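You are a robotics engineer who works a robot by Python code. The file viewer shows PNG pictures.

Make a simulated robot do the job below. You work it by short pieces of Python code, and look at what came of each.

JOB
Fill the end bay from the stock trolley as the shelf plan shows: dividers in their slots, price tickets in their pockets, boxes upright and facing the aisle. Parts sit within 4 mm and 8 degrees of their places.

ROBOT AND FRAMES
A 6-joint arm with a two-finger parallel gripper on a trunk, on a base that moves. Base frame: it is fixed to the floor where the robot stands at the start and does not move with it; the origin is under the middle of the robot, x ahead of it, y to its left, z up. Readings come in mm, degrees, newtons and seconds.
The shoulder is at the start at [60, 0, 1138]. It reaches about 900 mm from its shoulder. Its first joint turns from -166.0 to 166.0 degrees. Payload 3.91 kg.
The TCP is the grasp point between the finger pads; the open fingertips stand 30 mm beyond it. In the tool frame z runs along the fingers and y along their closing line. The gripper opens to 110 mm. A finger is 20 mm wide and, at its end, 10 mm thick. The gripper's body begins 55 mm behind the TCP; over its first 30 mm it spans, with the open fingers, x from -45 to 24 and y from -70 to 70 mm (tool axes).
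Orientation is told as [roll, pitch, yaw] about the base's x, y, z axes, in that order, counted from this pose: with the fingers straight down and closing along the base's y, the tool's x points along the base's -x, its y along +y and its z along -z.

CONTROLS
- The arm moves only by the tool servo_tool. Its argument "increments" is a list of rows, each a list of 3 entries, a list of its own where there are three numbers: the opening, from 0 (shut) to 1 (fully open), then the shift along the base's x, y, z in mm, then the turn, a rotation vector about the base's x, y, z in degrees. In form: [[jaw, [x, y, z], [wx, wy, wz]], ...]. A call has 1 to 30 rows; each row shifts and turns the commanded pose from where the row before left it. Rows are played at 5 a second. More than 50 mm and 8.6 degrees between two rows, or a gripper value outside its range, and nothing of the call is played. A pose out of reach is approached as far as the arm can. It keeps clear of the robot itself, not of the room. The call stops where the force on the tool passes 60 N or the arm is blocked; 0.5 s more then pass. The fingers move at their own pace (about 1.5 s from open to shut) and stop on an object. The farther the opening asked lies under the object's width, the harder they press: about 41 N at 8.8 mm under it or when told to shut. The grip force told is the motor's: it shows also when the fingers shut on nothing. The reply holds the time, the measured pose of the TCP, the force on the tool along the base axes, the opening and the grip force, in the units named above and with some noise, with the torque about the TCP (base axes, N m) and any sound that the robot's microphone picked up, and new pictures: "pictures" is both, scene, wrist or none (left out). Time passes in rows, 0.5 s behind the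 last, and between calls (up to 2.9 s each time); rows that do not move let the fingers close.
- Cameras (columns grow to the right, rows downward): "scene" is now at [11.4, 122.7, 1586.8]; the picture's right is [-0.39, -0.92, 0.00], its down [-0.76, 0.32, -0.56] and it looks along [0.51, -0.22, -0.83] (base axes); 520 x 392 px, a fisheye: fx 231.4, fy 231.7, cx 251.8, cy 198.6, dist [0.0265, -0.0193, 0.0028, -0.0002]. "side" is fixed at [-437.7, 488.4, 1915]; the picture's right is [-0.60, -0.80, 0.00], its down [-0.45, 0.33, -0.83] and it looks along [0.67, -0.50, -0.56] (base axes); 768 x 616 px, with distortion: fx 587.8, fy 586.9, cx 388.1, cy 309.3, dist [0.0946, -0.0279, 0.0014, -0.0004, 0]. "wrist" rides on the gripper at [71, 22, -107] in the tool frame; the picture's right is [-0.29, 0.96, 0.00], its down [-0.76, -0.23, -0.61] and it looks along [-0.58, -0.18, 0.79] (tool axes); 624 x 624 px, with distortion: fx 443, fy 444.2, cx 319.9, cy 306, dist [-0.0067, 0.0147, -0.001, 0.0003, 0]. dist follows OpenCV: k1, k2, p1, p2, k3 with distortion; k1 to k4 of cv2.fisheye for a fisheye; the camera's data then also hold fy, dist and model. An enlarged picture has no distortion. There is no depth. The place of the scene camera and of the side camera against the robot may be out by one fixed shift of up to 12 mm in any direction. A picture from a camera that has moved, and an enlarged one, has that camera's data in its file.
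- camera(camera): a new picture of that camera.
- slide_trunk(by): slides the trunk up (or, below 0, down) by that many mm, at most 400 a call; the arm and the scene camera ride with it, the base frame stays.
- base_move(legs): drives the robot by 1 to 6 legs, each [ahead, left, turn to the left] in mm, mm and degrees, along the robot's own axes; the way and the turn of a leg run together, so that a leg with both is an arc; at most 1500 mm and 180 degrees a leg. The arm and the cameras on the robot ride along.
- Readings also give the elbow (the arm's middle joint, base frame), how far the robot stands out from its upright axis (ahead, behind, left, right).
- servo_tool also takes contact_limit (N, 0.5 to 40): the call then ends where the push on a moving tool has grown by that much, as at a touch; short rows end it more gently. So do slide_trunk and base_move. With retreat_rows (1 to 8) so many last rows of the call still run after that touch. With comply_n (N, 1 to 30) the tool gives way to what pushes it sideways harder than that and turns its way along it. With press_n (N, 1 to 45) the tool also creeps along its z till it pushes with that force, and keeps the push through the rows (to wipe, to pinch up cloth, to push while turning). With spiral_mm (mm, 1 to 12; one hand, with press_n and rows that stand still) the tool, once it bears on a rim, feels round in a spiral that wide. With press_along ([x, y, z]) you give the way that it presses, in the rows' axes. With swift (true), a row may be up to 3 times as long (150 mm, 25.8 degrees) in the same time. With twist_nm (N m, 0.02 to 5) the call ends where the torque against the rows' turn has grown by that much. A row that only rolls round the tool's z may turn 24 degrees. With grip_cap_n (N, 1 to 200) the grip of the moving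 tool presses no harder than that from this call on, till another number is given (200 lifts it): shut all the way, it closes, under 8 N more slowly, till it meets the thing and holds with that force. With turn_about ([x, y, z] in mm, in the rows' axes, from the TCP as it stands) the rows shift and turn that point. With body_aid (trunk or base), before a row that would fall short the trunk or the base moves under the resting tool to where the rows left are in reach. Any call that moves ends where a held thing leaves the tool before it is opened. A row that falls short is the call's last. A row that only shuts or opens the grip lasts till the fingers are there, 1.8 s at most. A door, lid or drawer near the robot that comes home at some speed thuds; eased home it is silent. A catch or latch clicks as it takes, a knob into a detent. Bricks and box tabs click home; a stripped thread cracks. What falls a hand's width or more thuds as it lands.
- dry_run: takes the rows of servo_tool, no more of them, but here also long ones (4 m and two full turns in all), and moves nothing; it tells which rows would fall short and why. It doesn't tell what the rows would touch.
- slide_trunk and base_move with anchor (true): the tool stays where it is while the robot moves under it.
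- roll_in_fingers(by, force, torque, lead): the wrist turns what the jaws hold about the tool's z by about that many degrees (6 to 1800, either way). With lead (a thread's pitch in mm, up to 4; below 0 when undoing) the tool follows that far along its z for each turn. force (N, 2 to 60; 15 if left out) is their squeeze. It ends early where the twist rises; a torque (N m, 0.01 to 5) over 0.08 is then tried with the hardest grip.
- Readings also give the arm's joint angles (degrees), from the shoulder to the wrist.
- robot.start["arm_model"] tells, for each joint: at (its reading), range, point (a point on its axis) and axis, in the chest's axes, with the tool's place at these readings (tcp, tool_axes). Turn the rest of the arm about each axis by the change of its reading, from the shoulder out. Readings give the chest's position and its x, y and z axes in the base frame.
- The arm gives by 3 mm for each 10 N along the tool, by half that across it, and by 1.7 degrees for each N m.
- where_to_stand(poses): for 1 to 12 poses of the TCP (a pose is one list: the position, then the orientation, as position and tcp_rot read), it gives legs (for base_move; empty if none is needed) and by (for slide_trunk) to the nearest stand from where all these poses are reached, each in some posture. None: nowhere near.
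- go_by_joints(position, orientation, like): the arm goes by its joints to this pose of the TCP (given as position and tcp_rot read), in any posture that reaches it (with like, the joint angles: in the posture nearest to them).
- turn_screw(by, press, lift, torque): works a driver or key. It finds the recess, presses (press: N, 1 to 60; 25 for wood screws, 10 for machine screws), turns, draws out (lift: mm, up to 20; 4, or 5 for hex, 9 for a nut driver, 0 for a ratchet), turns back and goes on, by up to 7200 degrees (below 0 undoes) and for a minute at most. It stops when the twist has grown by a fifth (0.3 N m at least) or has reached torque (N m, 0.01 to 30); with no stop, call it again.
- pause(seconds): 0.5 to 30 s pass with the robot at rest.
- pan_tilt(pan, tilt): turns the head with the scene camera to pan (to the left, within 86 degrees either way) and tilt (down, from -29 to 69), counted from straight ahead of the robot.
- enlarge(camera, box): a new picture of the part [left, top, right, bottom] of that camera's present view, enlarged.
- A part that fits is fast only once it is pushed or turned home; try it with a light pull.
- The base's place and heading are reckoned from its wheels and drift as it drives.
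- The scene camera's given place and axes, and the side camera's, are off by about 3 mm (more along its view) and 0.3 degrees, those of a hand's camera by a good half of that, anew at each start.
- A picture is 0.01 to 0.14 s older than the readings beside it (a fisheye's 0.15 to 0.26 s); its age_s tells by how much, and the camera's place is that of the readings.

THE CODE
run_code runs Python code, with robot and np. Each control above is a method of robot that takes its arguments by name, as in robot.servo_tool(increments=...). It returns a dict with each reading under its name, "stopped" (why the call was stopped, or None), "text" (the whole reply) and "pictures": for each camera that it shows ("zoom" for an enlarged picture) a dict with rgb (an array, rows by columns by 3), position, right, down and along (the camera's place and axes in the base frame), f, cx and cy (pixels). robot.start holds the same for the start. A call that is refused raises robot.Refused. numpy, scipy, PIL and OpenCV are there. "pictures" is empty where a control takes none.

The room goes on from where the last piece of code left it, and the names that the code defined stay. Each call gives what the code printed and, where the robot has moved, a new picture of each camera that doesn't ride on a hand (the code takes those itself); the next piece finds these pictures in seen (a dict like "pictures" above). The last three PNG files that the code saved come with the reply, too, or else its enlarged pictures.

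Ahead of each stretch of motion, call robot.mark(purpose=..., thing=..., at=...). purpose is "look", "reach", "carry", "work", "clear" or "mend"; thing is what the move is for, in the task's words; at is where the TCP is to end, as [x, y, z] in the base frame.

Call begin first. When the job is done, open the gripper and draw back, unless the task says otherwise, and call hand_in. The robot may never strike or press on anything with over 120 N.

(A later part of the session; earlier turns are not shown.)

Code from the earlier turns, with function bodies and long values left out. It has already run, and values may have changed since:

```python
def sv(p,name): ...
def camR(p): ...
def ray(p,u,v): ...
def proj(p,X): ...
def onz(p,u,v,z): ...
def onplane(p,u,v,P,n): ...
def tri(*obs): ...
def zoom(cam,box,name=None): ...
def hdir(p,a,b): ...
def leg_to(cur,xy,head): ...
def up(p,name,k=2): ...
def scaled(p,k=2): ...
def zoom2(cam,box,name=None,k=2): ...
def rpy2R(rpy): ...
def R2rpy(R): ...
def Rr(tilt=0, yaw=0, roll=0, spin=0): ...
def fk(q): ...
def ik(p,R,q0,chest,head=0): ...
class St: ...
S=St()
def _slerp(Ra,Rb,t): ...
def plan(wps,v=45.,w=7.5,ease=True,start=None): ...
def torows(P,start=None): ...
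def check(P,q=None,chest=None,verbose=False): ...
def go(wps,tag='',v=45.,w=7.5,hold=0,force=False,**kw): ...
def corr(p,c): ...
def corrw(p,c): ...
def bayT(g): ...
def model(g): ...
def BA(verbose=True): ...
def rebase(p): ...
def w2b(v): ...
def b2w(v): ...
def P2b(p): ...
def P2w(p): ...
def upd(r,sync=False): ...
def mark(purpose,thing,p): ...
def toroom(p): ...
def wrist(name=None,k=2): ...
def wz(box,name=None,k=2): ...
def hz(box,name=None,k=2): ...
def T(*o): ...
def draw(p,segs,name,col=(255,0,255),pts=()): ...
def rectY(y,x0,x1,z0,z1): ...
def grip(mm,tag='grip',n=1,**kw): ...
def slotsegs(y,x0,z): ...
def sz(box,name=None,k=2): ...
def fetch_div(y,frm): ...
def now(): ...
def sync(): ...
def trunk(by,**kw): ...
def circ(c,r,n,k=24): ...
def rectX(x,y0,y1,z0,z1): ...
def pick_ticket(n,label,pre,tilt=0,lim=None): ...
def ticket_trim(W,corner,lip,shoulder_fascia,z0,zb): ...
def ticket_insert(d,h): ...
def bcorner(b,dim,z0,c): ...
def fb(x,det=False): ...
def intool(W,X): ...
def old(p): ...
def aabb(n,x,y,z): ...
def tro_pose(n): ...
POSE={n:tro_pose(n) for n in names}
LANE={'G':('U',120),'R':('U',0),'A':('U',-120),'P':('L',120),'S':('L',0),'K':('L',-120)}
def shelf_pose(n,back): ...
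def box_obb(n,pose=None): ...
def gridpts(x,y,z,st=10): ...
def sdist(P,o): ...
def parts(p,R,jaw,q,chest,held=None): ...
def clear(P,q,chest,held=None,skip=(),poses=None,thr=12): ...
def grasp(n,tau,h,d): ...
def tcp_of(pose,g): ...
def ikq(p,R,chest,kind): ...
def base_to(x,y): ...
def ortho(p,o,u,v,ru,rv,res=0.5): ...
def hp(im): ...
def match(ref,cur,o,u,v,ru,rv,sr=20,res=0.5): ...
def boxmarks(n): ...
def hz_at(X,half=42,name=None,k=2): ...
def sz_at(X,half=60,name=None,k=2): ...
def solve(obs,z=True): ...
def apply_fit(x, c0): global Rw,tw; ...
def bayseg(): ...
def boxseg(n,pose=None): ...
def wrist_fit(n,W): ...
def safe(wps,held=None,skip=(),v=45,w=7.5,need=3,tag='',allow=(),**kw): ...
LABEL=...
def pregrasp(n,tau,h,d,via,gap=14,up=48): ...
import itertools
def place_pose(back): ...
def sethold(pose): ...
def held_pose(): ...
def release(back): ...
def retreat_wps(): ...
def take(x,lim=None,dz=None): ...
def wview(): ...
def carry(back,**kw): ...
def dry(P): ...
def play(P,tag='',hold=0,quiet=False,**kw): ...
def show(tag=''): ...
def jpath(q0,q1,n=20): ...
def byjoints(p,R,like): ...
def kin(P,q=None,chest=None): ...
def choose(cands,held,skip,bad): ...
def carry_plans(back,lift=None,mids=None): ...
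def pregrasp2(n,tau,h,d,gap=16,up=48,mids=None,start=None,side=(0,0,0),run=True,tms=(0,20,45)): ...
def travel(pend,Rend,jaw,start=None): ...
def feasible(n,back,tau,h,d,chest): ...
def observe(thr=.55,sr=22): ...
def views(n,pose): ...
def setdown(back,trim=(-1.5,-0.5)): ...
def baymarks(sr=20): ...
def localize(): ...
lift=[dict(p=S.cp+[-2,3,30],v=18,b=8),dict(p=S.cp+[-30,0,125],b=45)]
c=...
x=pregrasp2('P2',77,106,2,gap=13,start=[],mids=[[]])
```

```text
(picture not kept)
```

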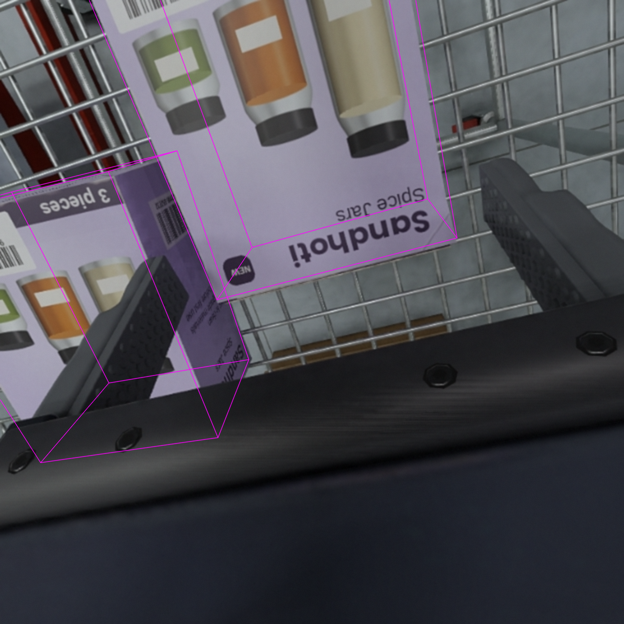

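```python
import inspect
x[1]+=0.7
take(x,lim=6)
print(S.p,S.cp,S.w,S.F)
```

```text
down t 396.2 p [173.7 804.1 745.4] dp [-0.1 -0.5 -1.8] dR 0.3 F [0.5 0.6 0.4] w 109.7 gf 0.1 q [-7 78 30  1 84  5] 
grip t 397.3 p [173.8 803.7 745.5] dp [ 0.1 -0.9 -1.7] dR 0.2 F [-0.4  1.   2.6] w 98.3 gf 23.9 q [-7 78 30  1 84  5] 
in hand [96.3  0.  54.6]
[173.8 803.7 745.5] [173.7 804.6 747.2] 98.3 [-0.4  1.   2.6]
at 397 s; pictures: scene, side
```

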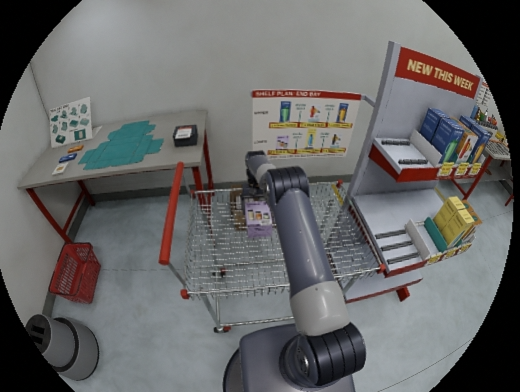

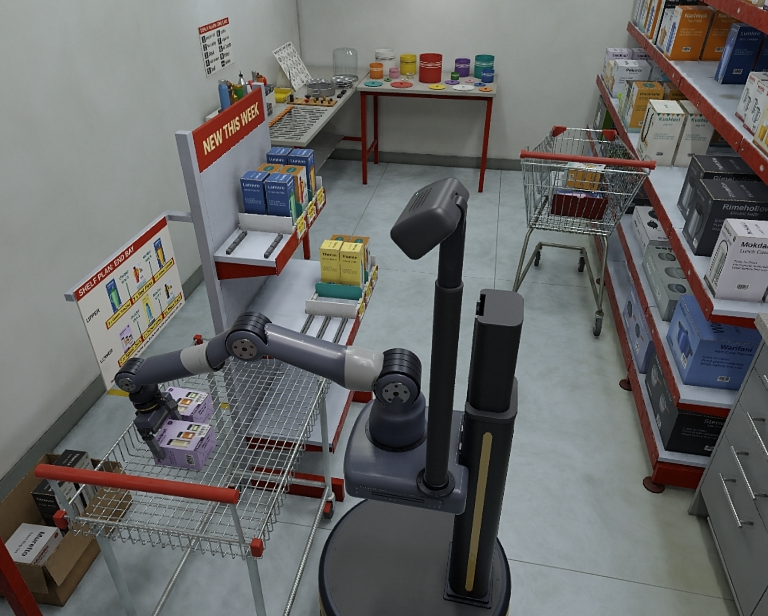

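```python
carry(True, lift=[dict(p=S.cp+[-3,0,30],v=18,b=8),dict(p=S.cp+[-70,0,115],b=50)])
print(held_pose()[0], shelf_pose(S.n,True)[0])
views(S.n,shelf_pose(S.n,True))
```

```text
chosen [[171.0, 805.0, 777.0], [104.0, 805.0, 862.0], [-90.0, 291.0, 950.0], [-232.0, 128.0, 935.0], [-104.0, 120.0, 901.0], [-104.0, 120.0, 867.0]] {'n': 28, 'err': np.float64(0.0), 'marg': [78, 41, 29, 81, 29, 58], 'j6': 50, 'step': 10, 'near': {('box', 'tfloor'): (7.3, 0), ('box', 'P1'): (18.1, 1), ('box', 'Ldiv60'): (8.3, 26), ('box', 'Ldiv180'): (7.6, 24), ('body', 'S2'): (14.4, 27), ('box', 'LteethB'): (9.3, 27)}}
carry t 404.2 p [-105.2  120.3  864.6] dp [-1.5  0.3 -2.5] dR 0.2 F [-0.9 -0.2 -2. ] w 97.9 gf 23.1 q [  77   77   40   84   74 -115] 
[-73.3 120.1 758.6] [-70.2 120.  737. ]
at 404 s; pictures: scene, side, v.png
```

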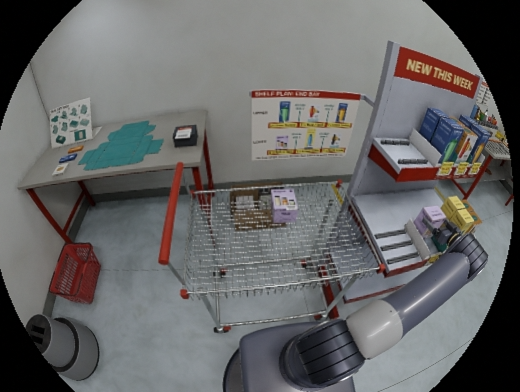

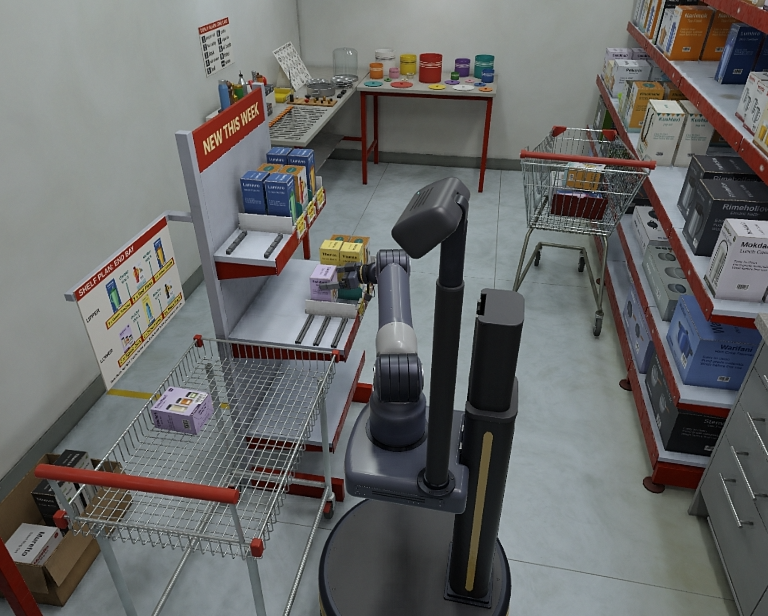

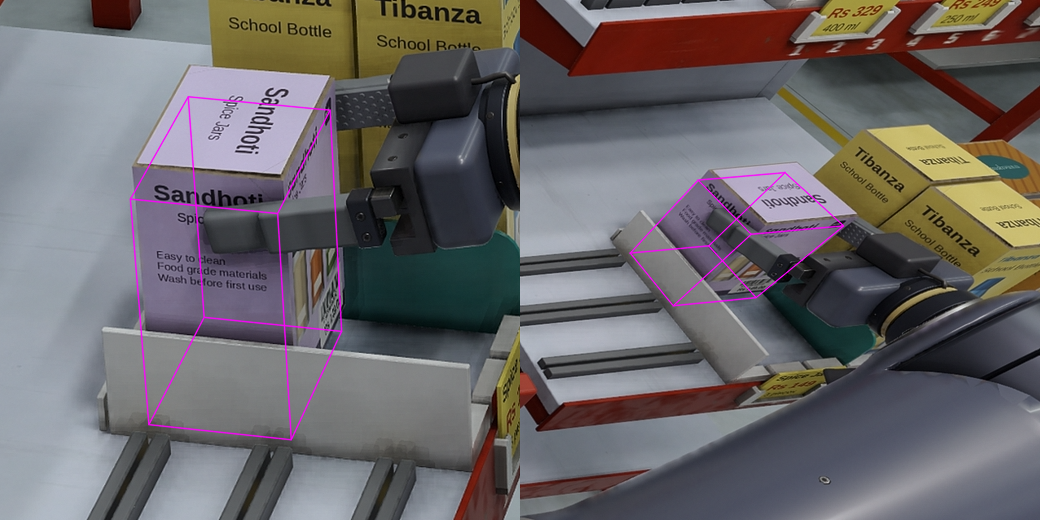

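```python
setdown(True,(0,0.3))
```

```text
set STOP t 406.2 p [-99.6 119.5 847.1] dp [ 1.3 -0.6 11. ] dR 0.3 F [-0.4 -0.1 -0.1] w 97.9 gf 23.0 q [  76   79   39   84   73 -116] 
box [-67.9 119.1 741.1] target [-70.2 120.  737. ]
at 406 s; pictures: scene, side, v.png
```

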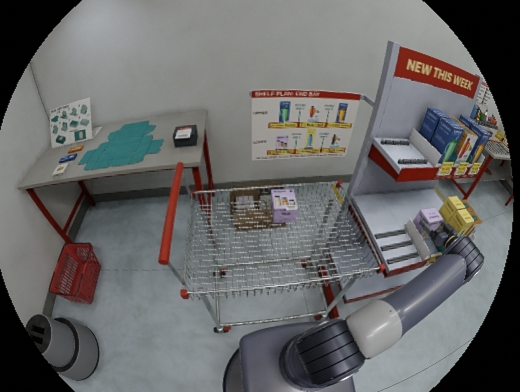

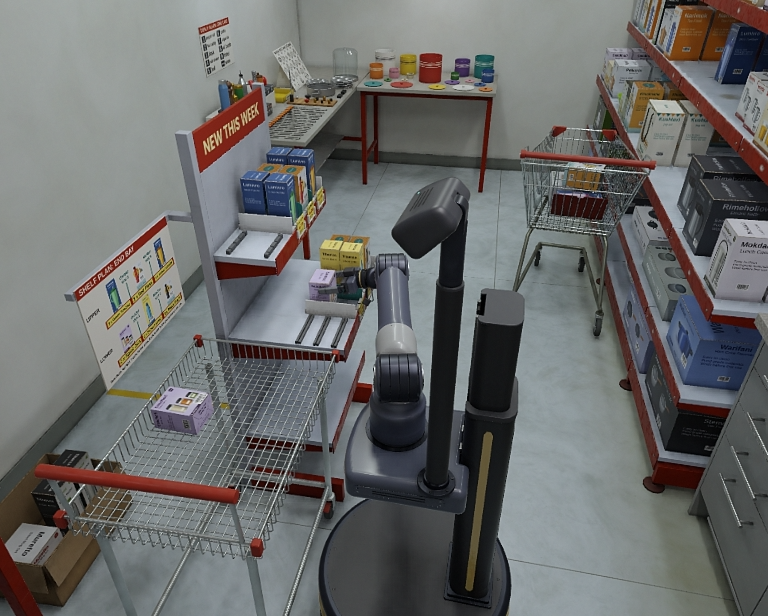

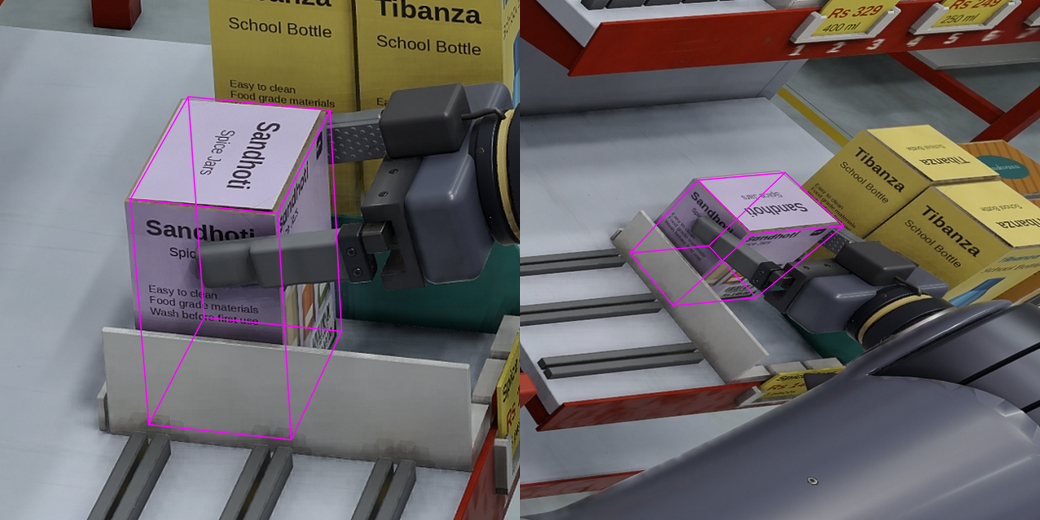

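```python
release(True)
x=pregrasp2('P1',104,92,2,gap=13)
print(x)
```

```text
open t 406.8 p [-100.4  119.5  847.1] dp [-0.7 -0.   0. ] dR 0.1 F [-0.1  0.6  0.9] w 109.8 gf 0.1 q [  76   79   39   84   73 -116] 
chosen [[-142.0, 120.0, 857.0], [-235.0, 130.0, 892.0], [-180.0, 261.0, 1020.0], [198.0, 685.0, 847.0], [210.0, 684.0, 799.0]] {'n': 24, 'err': np.float64(0.0), 'marg': [77, 39, 38, 80, 34, 53], 'j6': 37, 'step': 10, 'near': {('fing', 'P2'): (5.8, 1), ('fing', 'S1'): (15.0, 0), ('fing', 'S2'): (14.9, 0), ('body', 'S2'): (13.8, 0), ('fing', 'bracket'): (16.0, 13), ('fing', 'P1'): (16.3, 23)}}
pre t 412.6 p [210.8 683.  797.4] dp [ 0.4 -1.4 -1.6] dR 0.3 F [-1.  -0.7 -0.7] w 109.8 gf 0.1 q [ 4 63 53  1 50 -2] 
wrist fit [3.3, -2.46, -2.77, 0.03] 11 rms 0.16
[ 3.3 -2.5 -2.8  0. ]
at 413 s; pictures: scene, side
```

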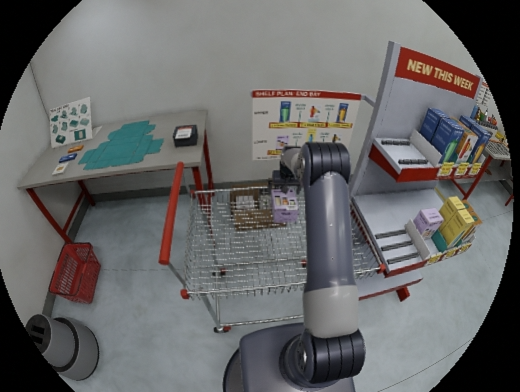

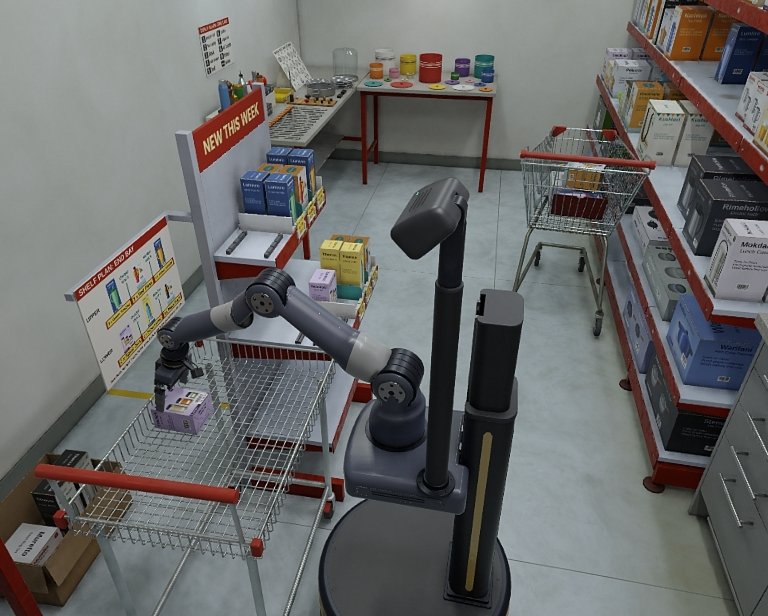

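```python
x[1]+=0.7
take(x,lim=6)
print(S.p,S.cp,S.w,S.F)
wps=carry_plans(False, lift=[dict(p=S.cp+[-3,0,30],v=18,b=8),dict(p=S.cp+[-70,0,115],b=50)])
```

```text
down t 415.4 p [224.1 684.6 747.7] dp [-1.6  1.7 -0.5] dR 0.3 F [ 0.4 -0.6  0.6] w 109.8 gf 0.0 q [ 4 70 48  1 48 -2] 
grip t 416.4 p [225.9 683.7 749.2] dp [0.2 0.8 1. ] dR 0.3 F [ 0.5 -1.2  2.3] w 98.2 gf 23.0 q [ 4 70 48  1 48 -2] 
in hand [97.6  0.  11.1]
[225.9 683.7 749.2] [225.7 682.8 748.2] 98.2 [ 0.5 -1.2  2.3]
chosen [[223.0, 683.0, 778.0], [156.0, 683.0, 863.0], [-150.0, 261.0, 1020.0], [-216.0, 128.0, 921.0], [-184.0, 120.0, 887.0], [-184.0, 120.0, 855.0]] {'n': 29, 'err': np.float64(0.0), 'marg': [78, 29, 34, 60, 21, 47], 'j6': 44, 'step': 9, 'near': {('box', 'rimB'): (14.0, 0), ('box', 'tfloor'): (5.4, 0), ('box', 'bracket'): (17.1, 11), ('box', 'Ldiv60'): (8.3, 26), ('box', 'Ldiv180'): (8.3, 26), ('box', 'P2'): (9.1, 26), ('box', 'Lticket'): (15.9, 28), ('box', 'LteethF'): (13.1, 28)}}
at 416 s; pictures: scene, side
```

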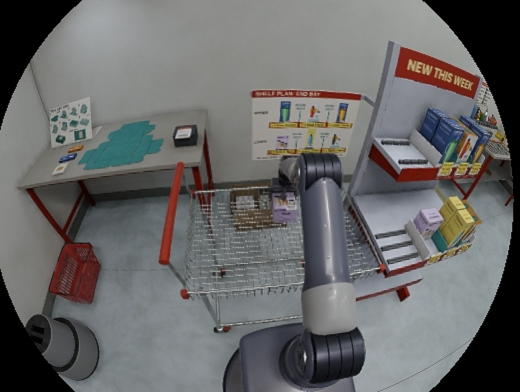

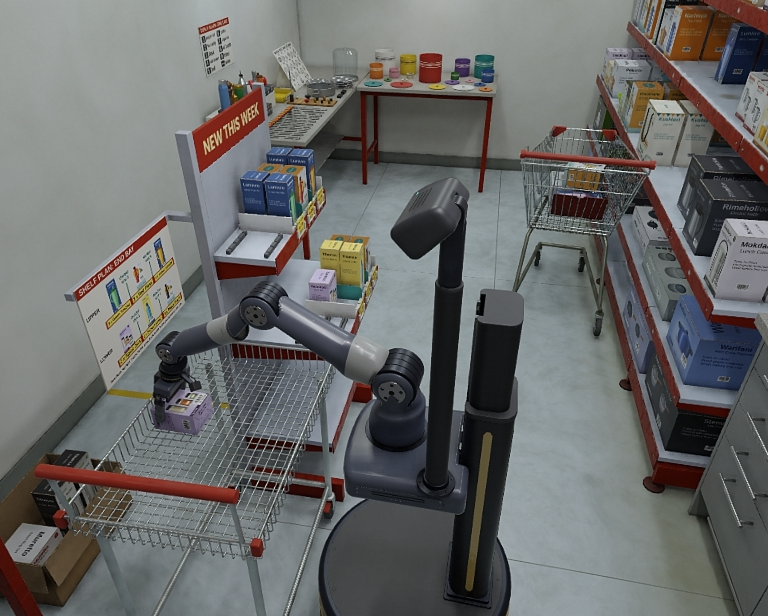

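```python
mark('carry',LABEL['P'],place_pose(False)[0]); r=play(plan(wps),'carry')
print(r['stopped'], held_pose()[0], shelf_pose(S.n,False)[0])
views(S.n,shelf_pose(S.n,False))
```

```text
carry t 423.3 p [-184.7  121.9  855.3] dp [-0.5  1.9  0.3] dR 0.2 F [ 0.1  0.8 -3.5] w 98.1 gf 22.3 q [  84   88   37  104   94 -125] 
None [-150.5  122.2  763.2] [-146.8  120.   737. ]
at 423 s; pictures: scene, side, v.png
```

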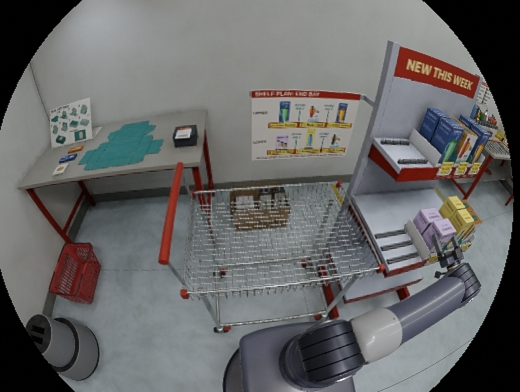

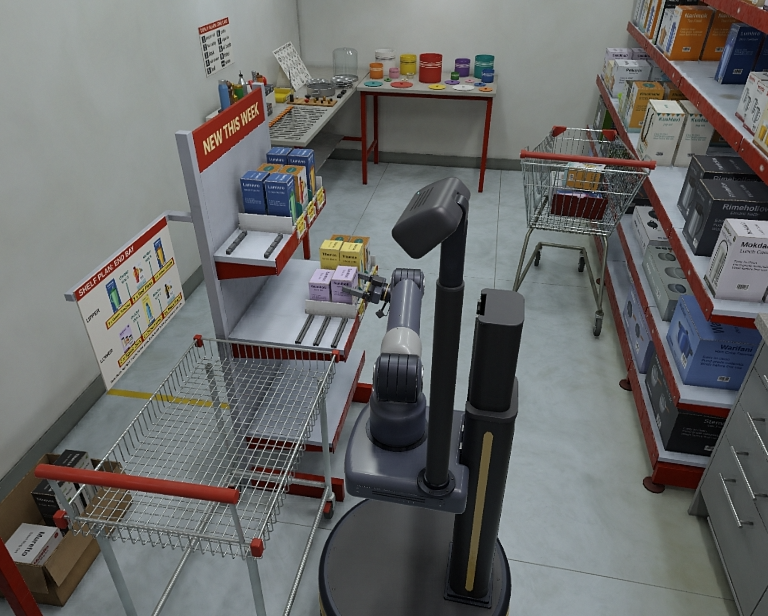

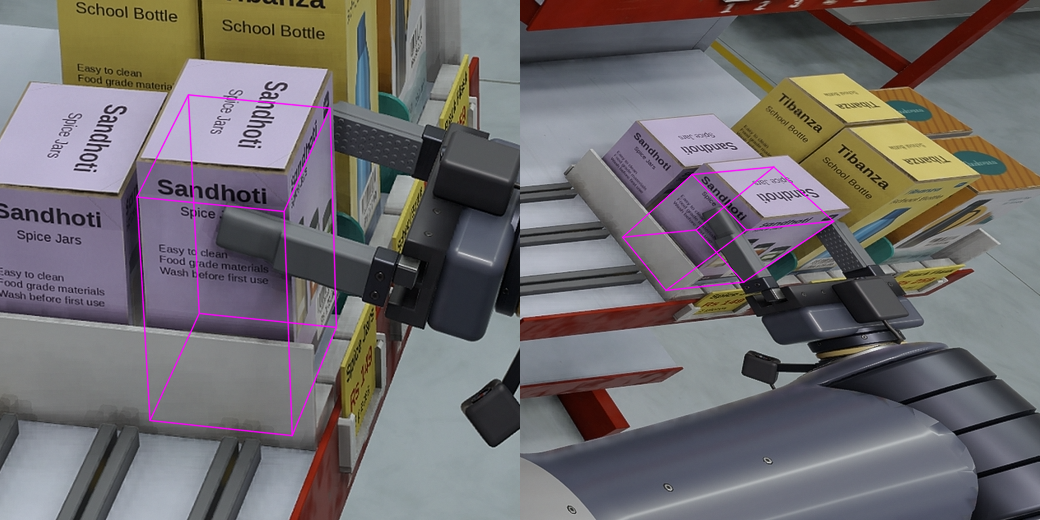

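```python
setdown(False,(-0.5,0.3))
```

```text
set STOP t 425.4 p [-181.7  120.   833.2] dp [-0.3  0.6 11.2] dR 0.4 F [ 0.6  0.1 -0.4] w 98.1 gf 22.2 q [  84   91   34  104   94 -125] 
box [-147.2  120.4  741.3] target [-146.8  120.   737. ]
at 425 s; pictures: scene, side, v.png
```

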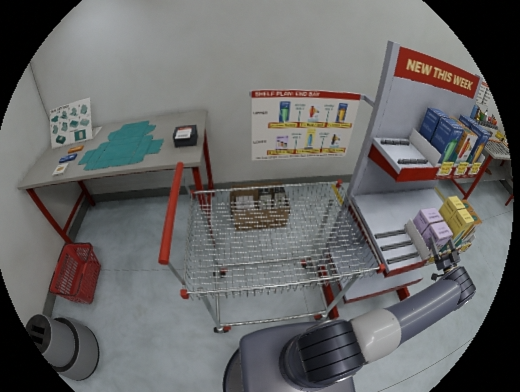

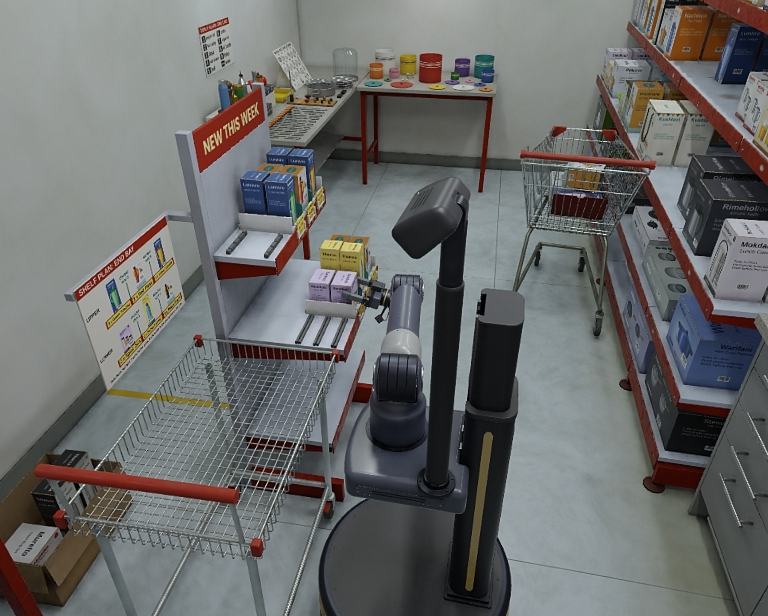

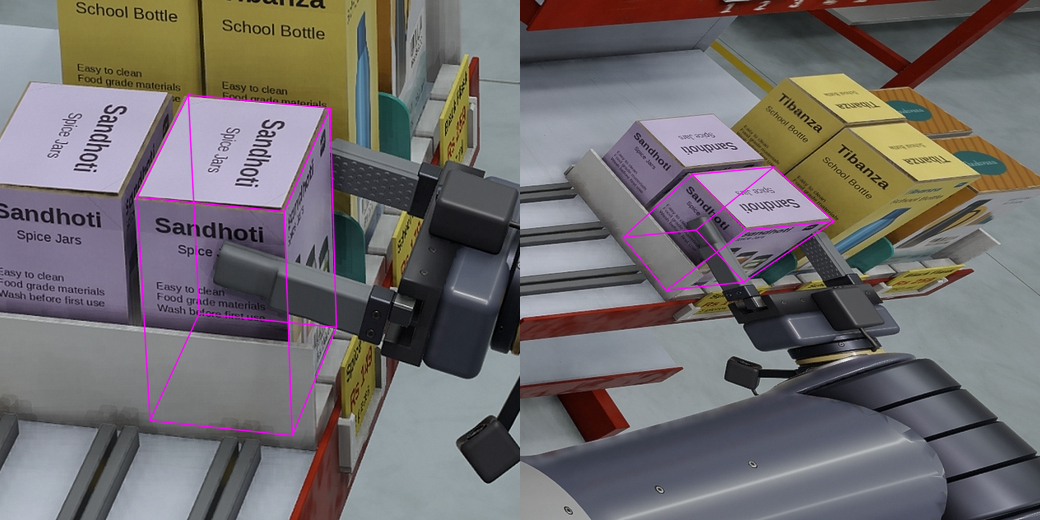

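```python
release(False)
print(retreat_wps()); print(S.chest,S.R)
```

```text
open t 425.9 p [-182.4  121.1  833.5] dp [-0.7  1.1  0.3] dR 0.1 F [0.4 0.8 0. ] w 109.9 gf 0.1 q [  84   91   34  104   94 -125] 
[{'p': array([-223.7,  120. ,  843.2]), 'v': 20, 'b': 10}, {'p': array([-276.7,  130. ,  858.2]), 'b': 45}]
[-497.8  740.6  982.2] [[ 0.2 -0.   1. ]
 [ 0.   1.   0. ]
 [-1.   0.   0.2]]
at 426 s; pictures: scene, side
```

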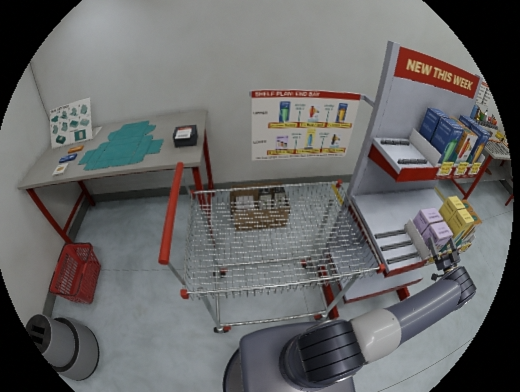

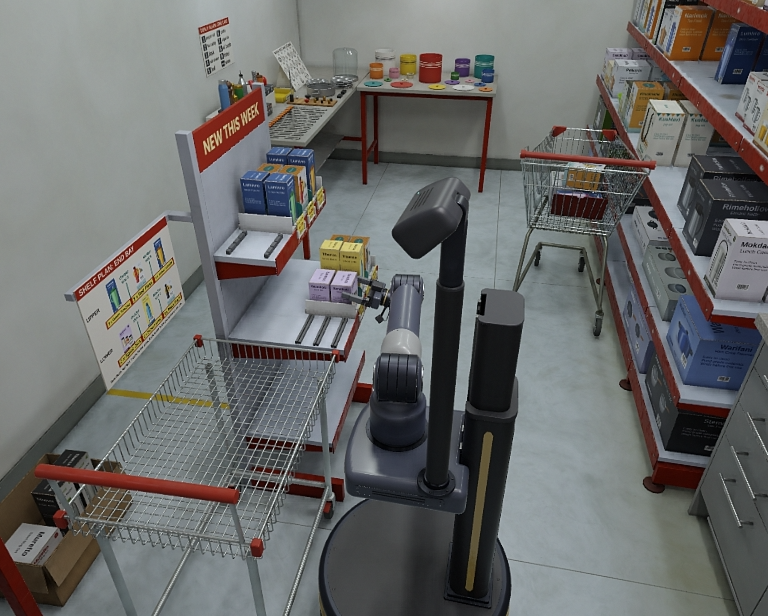

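```python
cands=[retreat_wps()+[dict(p=[xe,ye,ze],R=Rr(t))] for xe,ye,ze,t in itertools.product((-400,),(100,130),(940,980),(50,55,60))]
wps=choose(cands,None,[],lambda k,d,i,N:(3<i and d<14) or d<2)
mark('clear',LABEL['P'],np.array(wps[-1]['p'],float))
r=play(plan(wps),'away')
W=wrist()
from PIL import Image
print(type(W), W.keys() if isinstance(W,dict) else '')
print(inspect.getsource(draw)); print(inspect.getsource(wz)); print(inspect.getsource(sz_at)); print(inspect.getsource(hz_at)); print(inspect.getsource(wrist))
```

```text
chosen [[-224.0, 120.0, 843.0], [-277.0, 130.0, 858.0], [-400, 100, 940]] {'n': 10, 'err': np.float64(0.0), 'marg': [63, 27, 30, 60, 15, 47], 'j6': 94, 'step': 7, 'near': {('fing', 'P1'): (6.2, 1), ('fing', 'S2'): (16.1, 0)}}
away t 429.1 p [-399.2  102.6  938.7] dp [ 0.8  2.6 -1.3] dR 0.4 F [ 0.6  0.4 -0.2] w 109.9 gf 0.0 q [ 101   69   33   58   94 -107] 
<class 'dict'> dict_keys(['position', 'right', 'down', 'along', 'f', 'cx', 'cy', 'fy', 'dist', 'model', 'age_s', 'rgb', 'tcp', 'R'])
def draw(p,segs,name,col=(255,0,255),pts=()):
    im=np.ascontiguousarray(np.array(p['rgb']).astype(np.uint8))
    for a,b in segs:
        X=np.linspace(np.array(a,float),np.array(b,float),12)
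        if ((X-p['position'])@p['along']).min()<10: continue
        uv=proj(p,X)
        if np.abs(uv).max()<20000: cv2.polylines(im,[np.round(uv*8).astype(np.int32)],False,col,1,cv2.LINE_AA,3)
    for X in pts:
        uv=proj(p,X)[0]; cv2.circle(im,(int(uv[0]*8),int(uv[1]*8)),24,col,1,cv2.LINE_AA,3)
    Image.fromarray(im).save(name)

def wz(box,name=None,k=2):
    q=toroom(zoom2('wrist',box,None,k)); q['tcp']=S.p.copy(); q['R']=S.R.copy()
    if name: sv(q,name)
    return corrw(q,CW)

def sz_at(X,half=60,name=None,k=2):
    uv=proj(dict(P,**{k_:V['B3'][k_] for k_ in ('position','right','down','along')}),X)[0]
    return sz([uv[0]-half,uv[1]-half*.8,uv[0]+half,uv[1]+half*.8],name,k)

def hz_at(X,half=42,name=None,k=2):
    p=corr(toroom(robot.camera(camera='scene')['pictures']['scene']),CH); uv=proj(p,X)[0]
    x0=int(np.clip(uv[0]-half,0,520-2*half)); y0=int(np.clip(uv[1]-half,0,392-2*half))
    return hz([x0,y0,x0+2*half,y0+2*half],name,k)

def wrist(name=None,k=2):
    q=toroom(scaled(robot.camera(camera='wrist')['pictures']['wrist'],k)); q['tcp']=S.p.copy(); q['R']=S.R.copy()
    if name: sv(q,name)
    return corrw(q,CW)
at 429 s; pictures: scene, side
```

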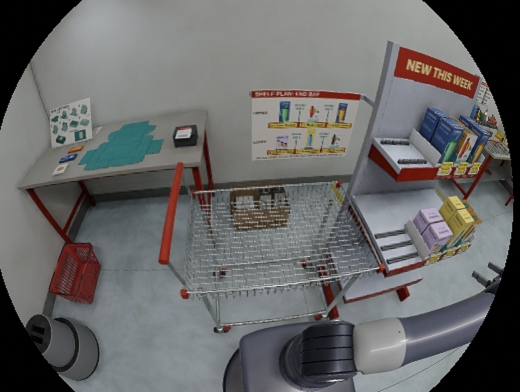

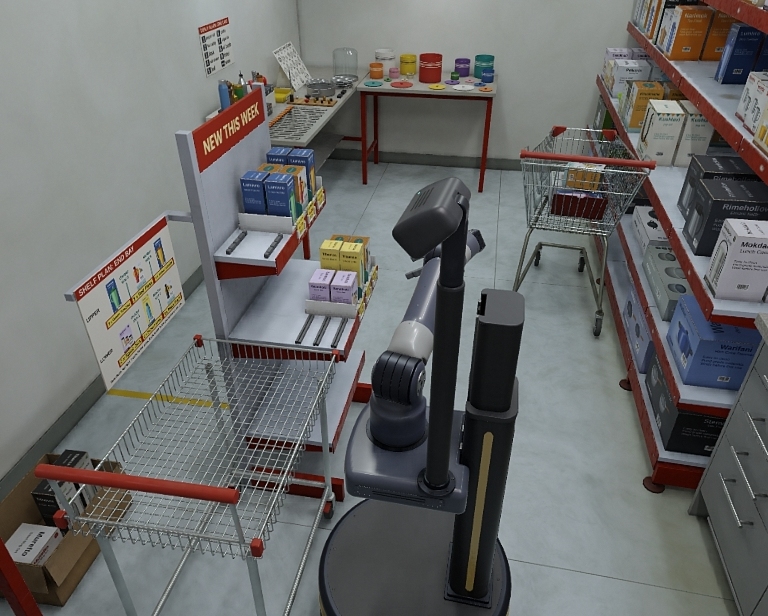

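```python
W=wrist('w_final.png',k=2)
a=sz_at(np.array([90,0,1130.]),62,'s_up.png',2)
b=sz_at(np.array([-110,0,810.]),58,'s_lo.png',2)
```

```text
at 429 s; pictures: w_final.png, s_up.png, s_lo.png
```

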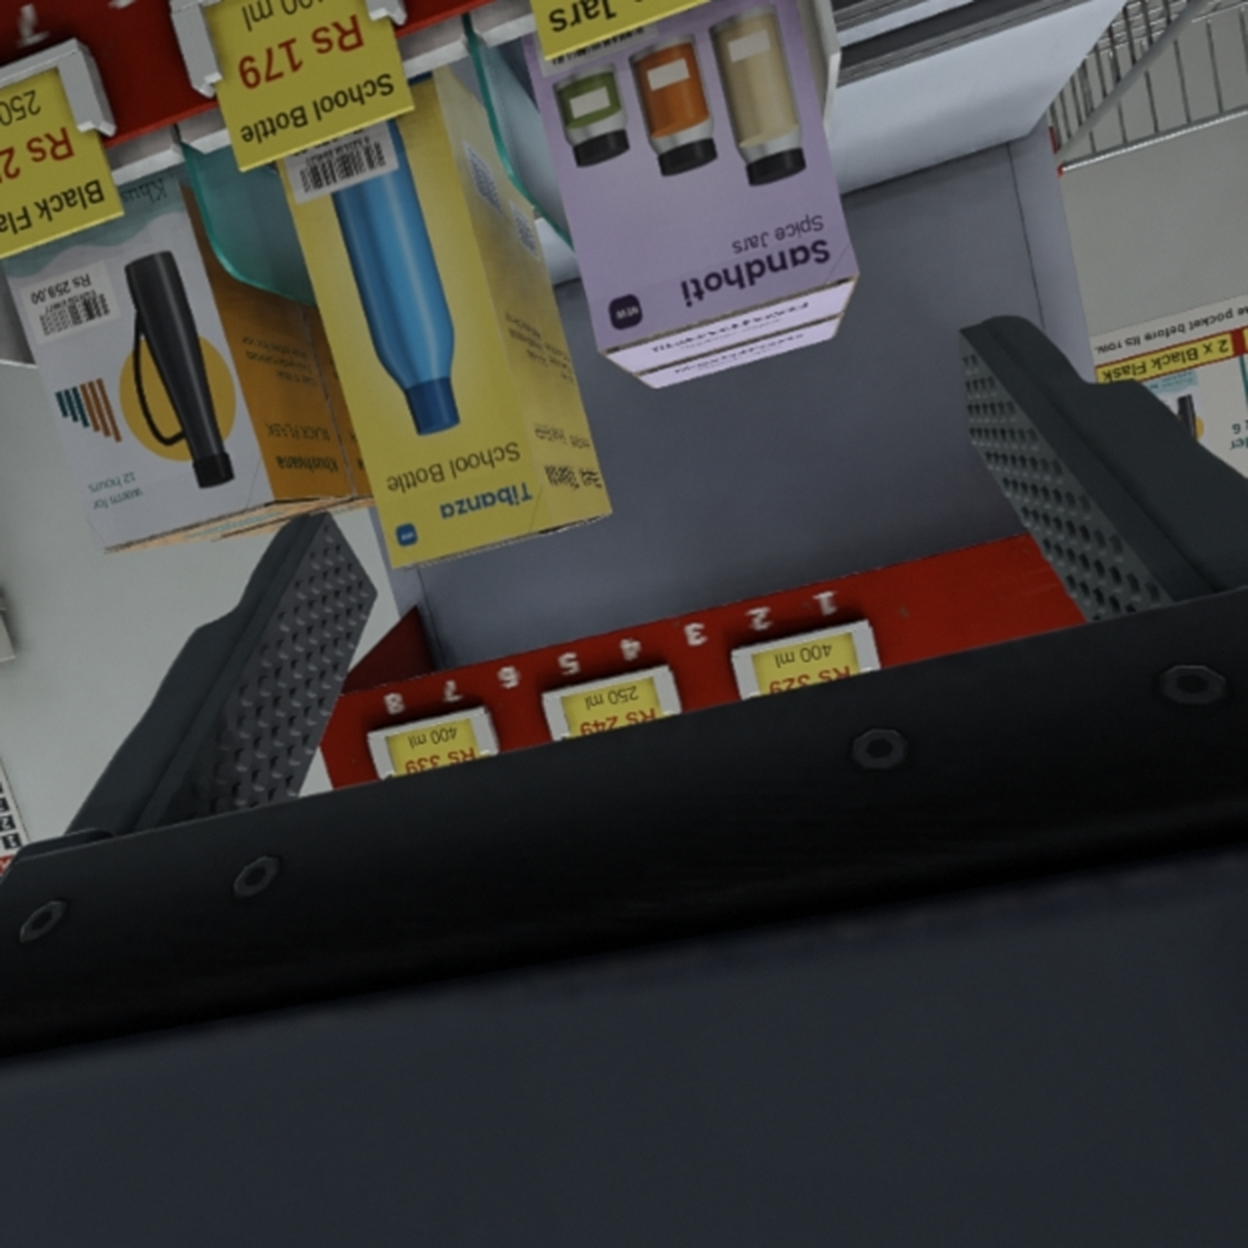

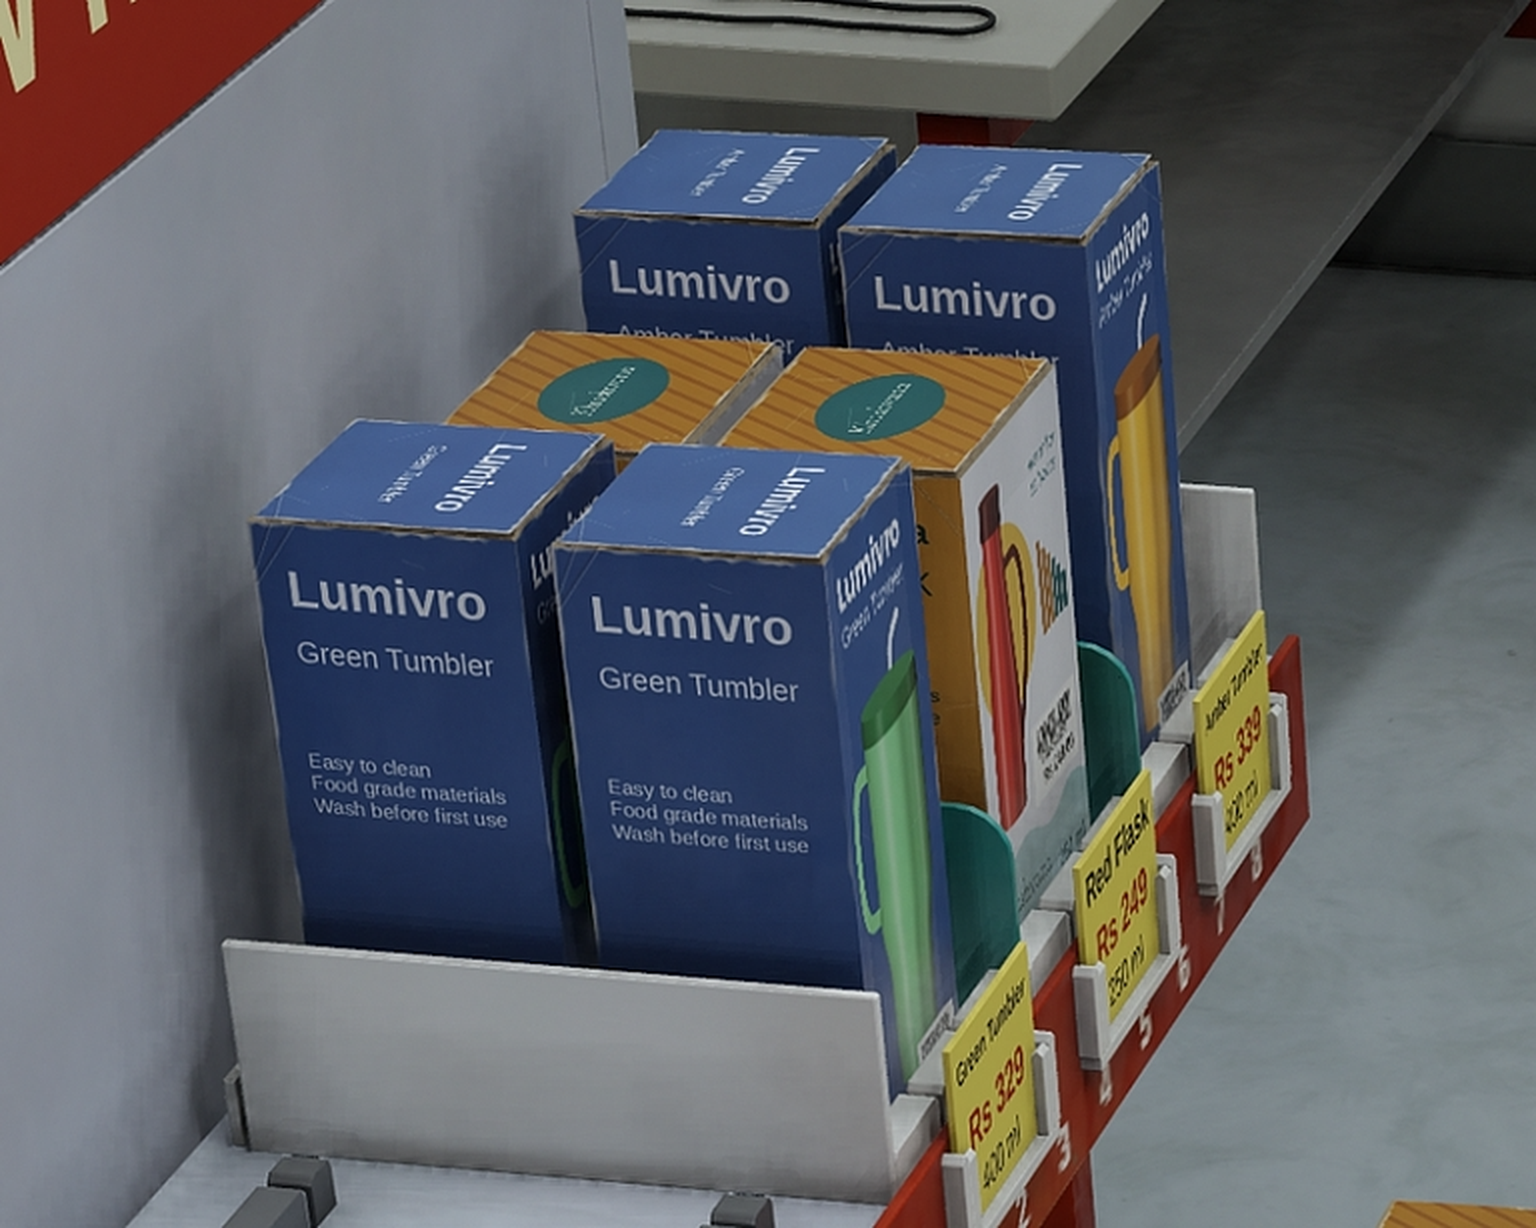

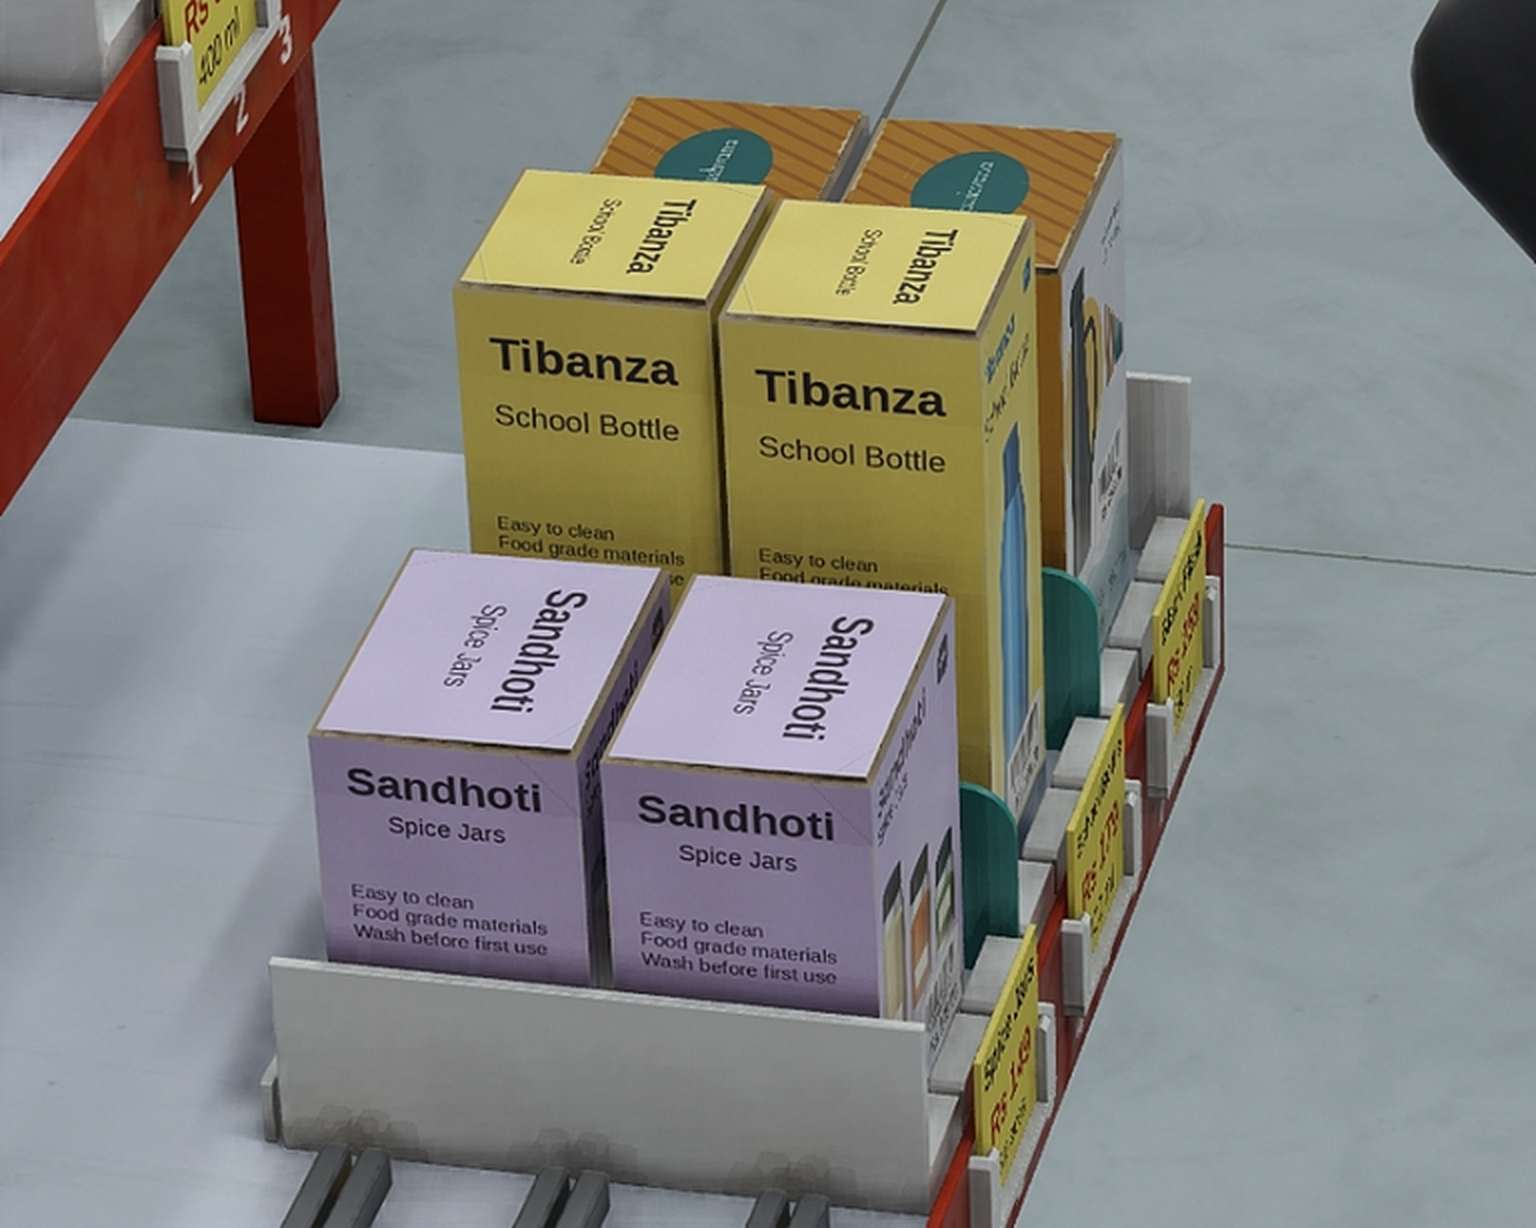

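```python
up=[n for n in POSE if LANE[n[0]][0]=='U']; lo=[n for n in POSE if LANE[n[0]][0]!='U']
print({n:POSE[n][0].round(1).tolist() for n in POSE})
draw(a,sum([list(boxseg(n)) for n in up],[]),'o_up.png')
draw(b,sum([list(boxseg(n)) for n in lo],[]),'o_lo.png')
z=robot.enlarge(camera='scene',box=[245,80,370,170])['pictures']['zoom']
Image.fromarray(np.array(z['rgb']).astype(np.uint8)).resize((1040,int(1040*z['rgb'].shape[0]/z['rgb'].shape[1])),Image.LANCZOS).save('plan.png')
```

```text
{'A1': [130.8, -120.0, 1047.0], 'K1': [-70.2, -120.0, 737.0], 'A2': [54.2, -120.0, 1047.0], 'R2': [54.2, 0.0, 1047.0], 'G2': [54.2, 120.0, 1047.0], 'P1': [-146.8, 120.0, 737.0], 'P2': [-70.2, 120.0, 737.0], 'S1': [-70.2, 0.0, 737.0], 'G1': [130.8, 120.0, 1047.0], 'R1': [130.8, 0.0, 1047.0], 'K2': [-146.8, -120.0, 737.0], 'S2': [-146.8, 0.0, 737.0]}
at 429 s; pictures: o_up.png, o_lo.png, plan.png
```

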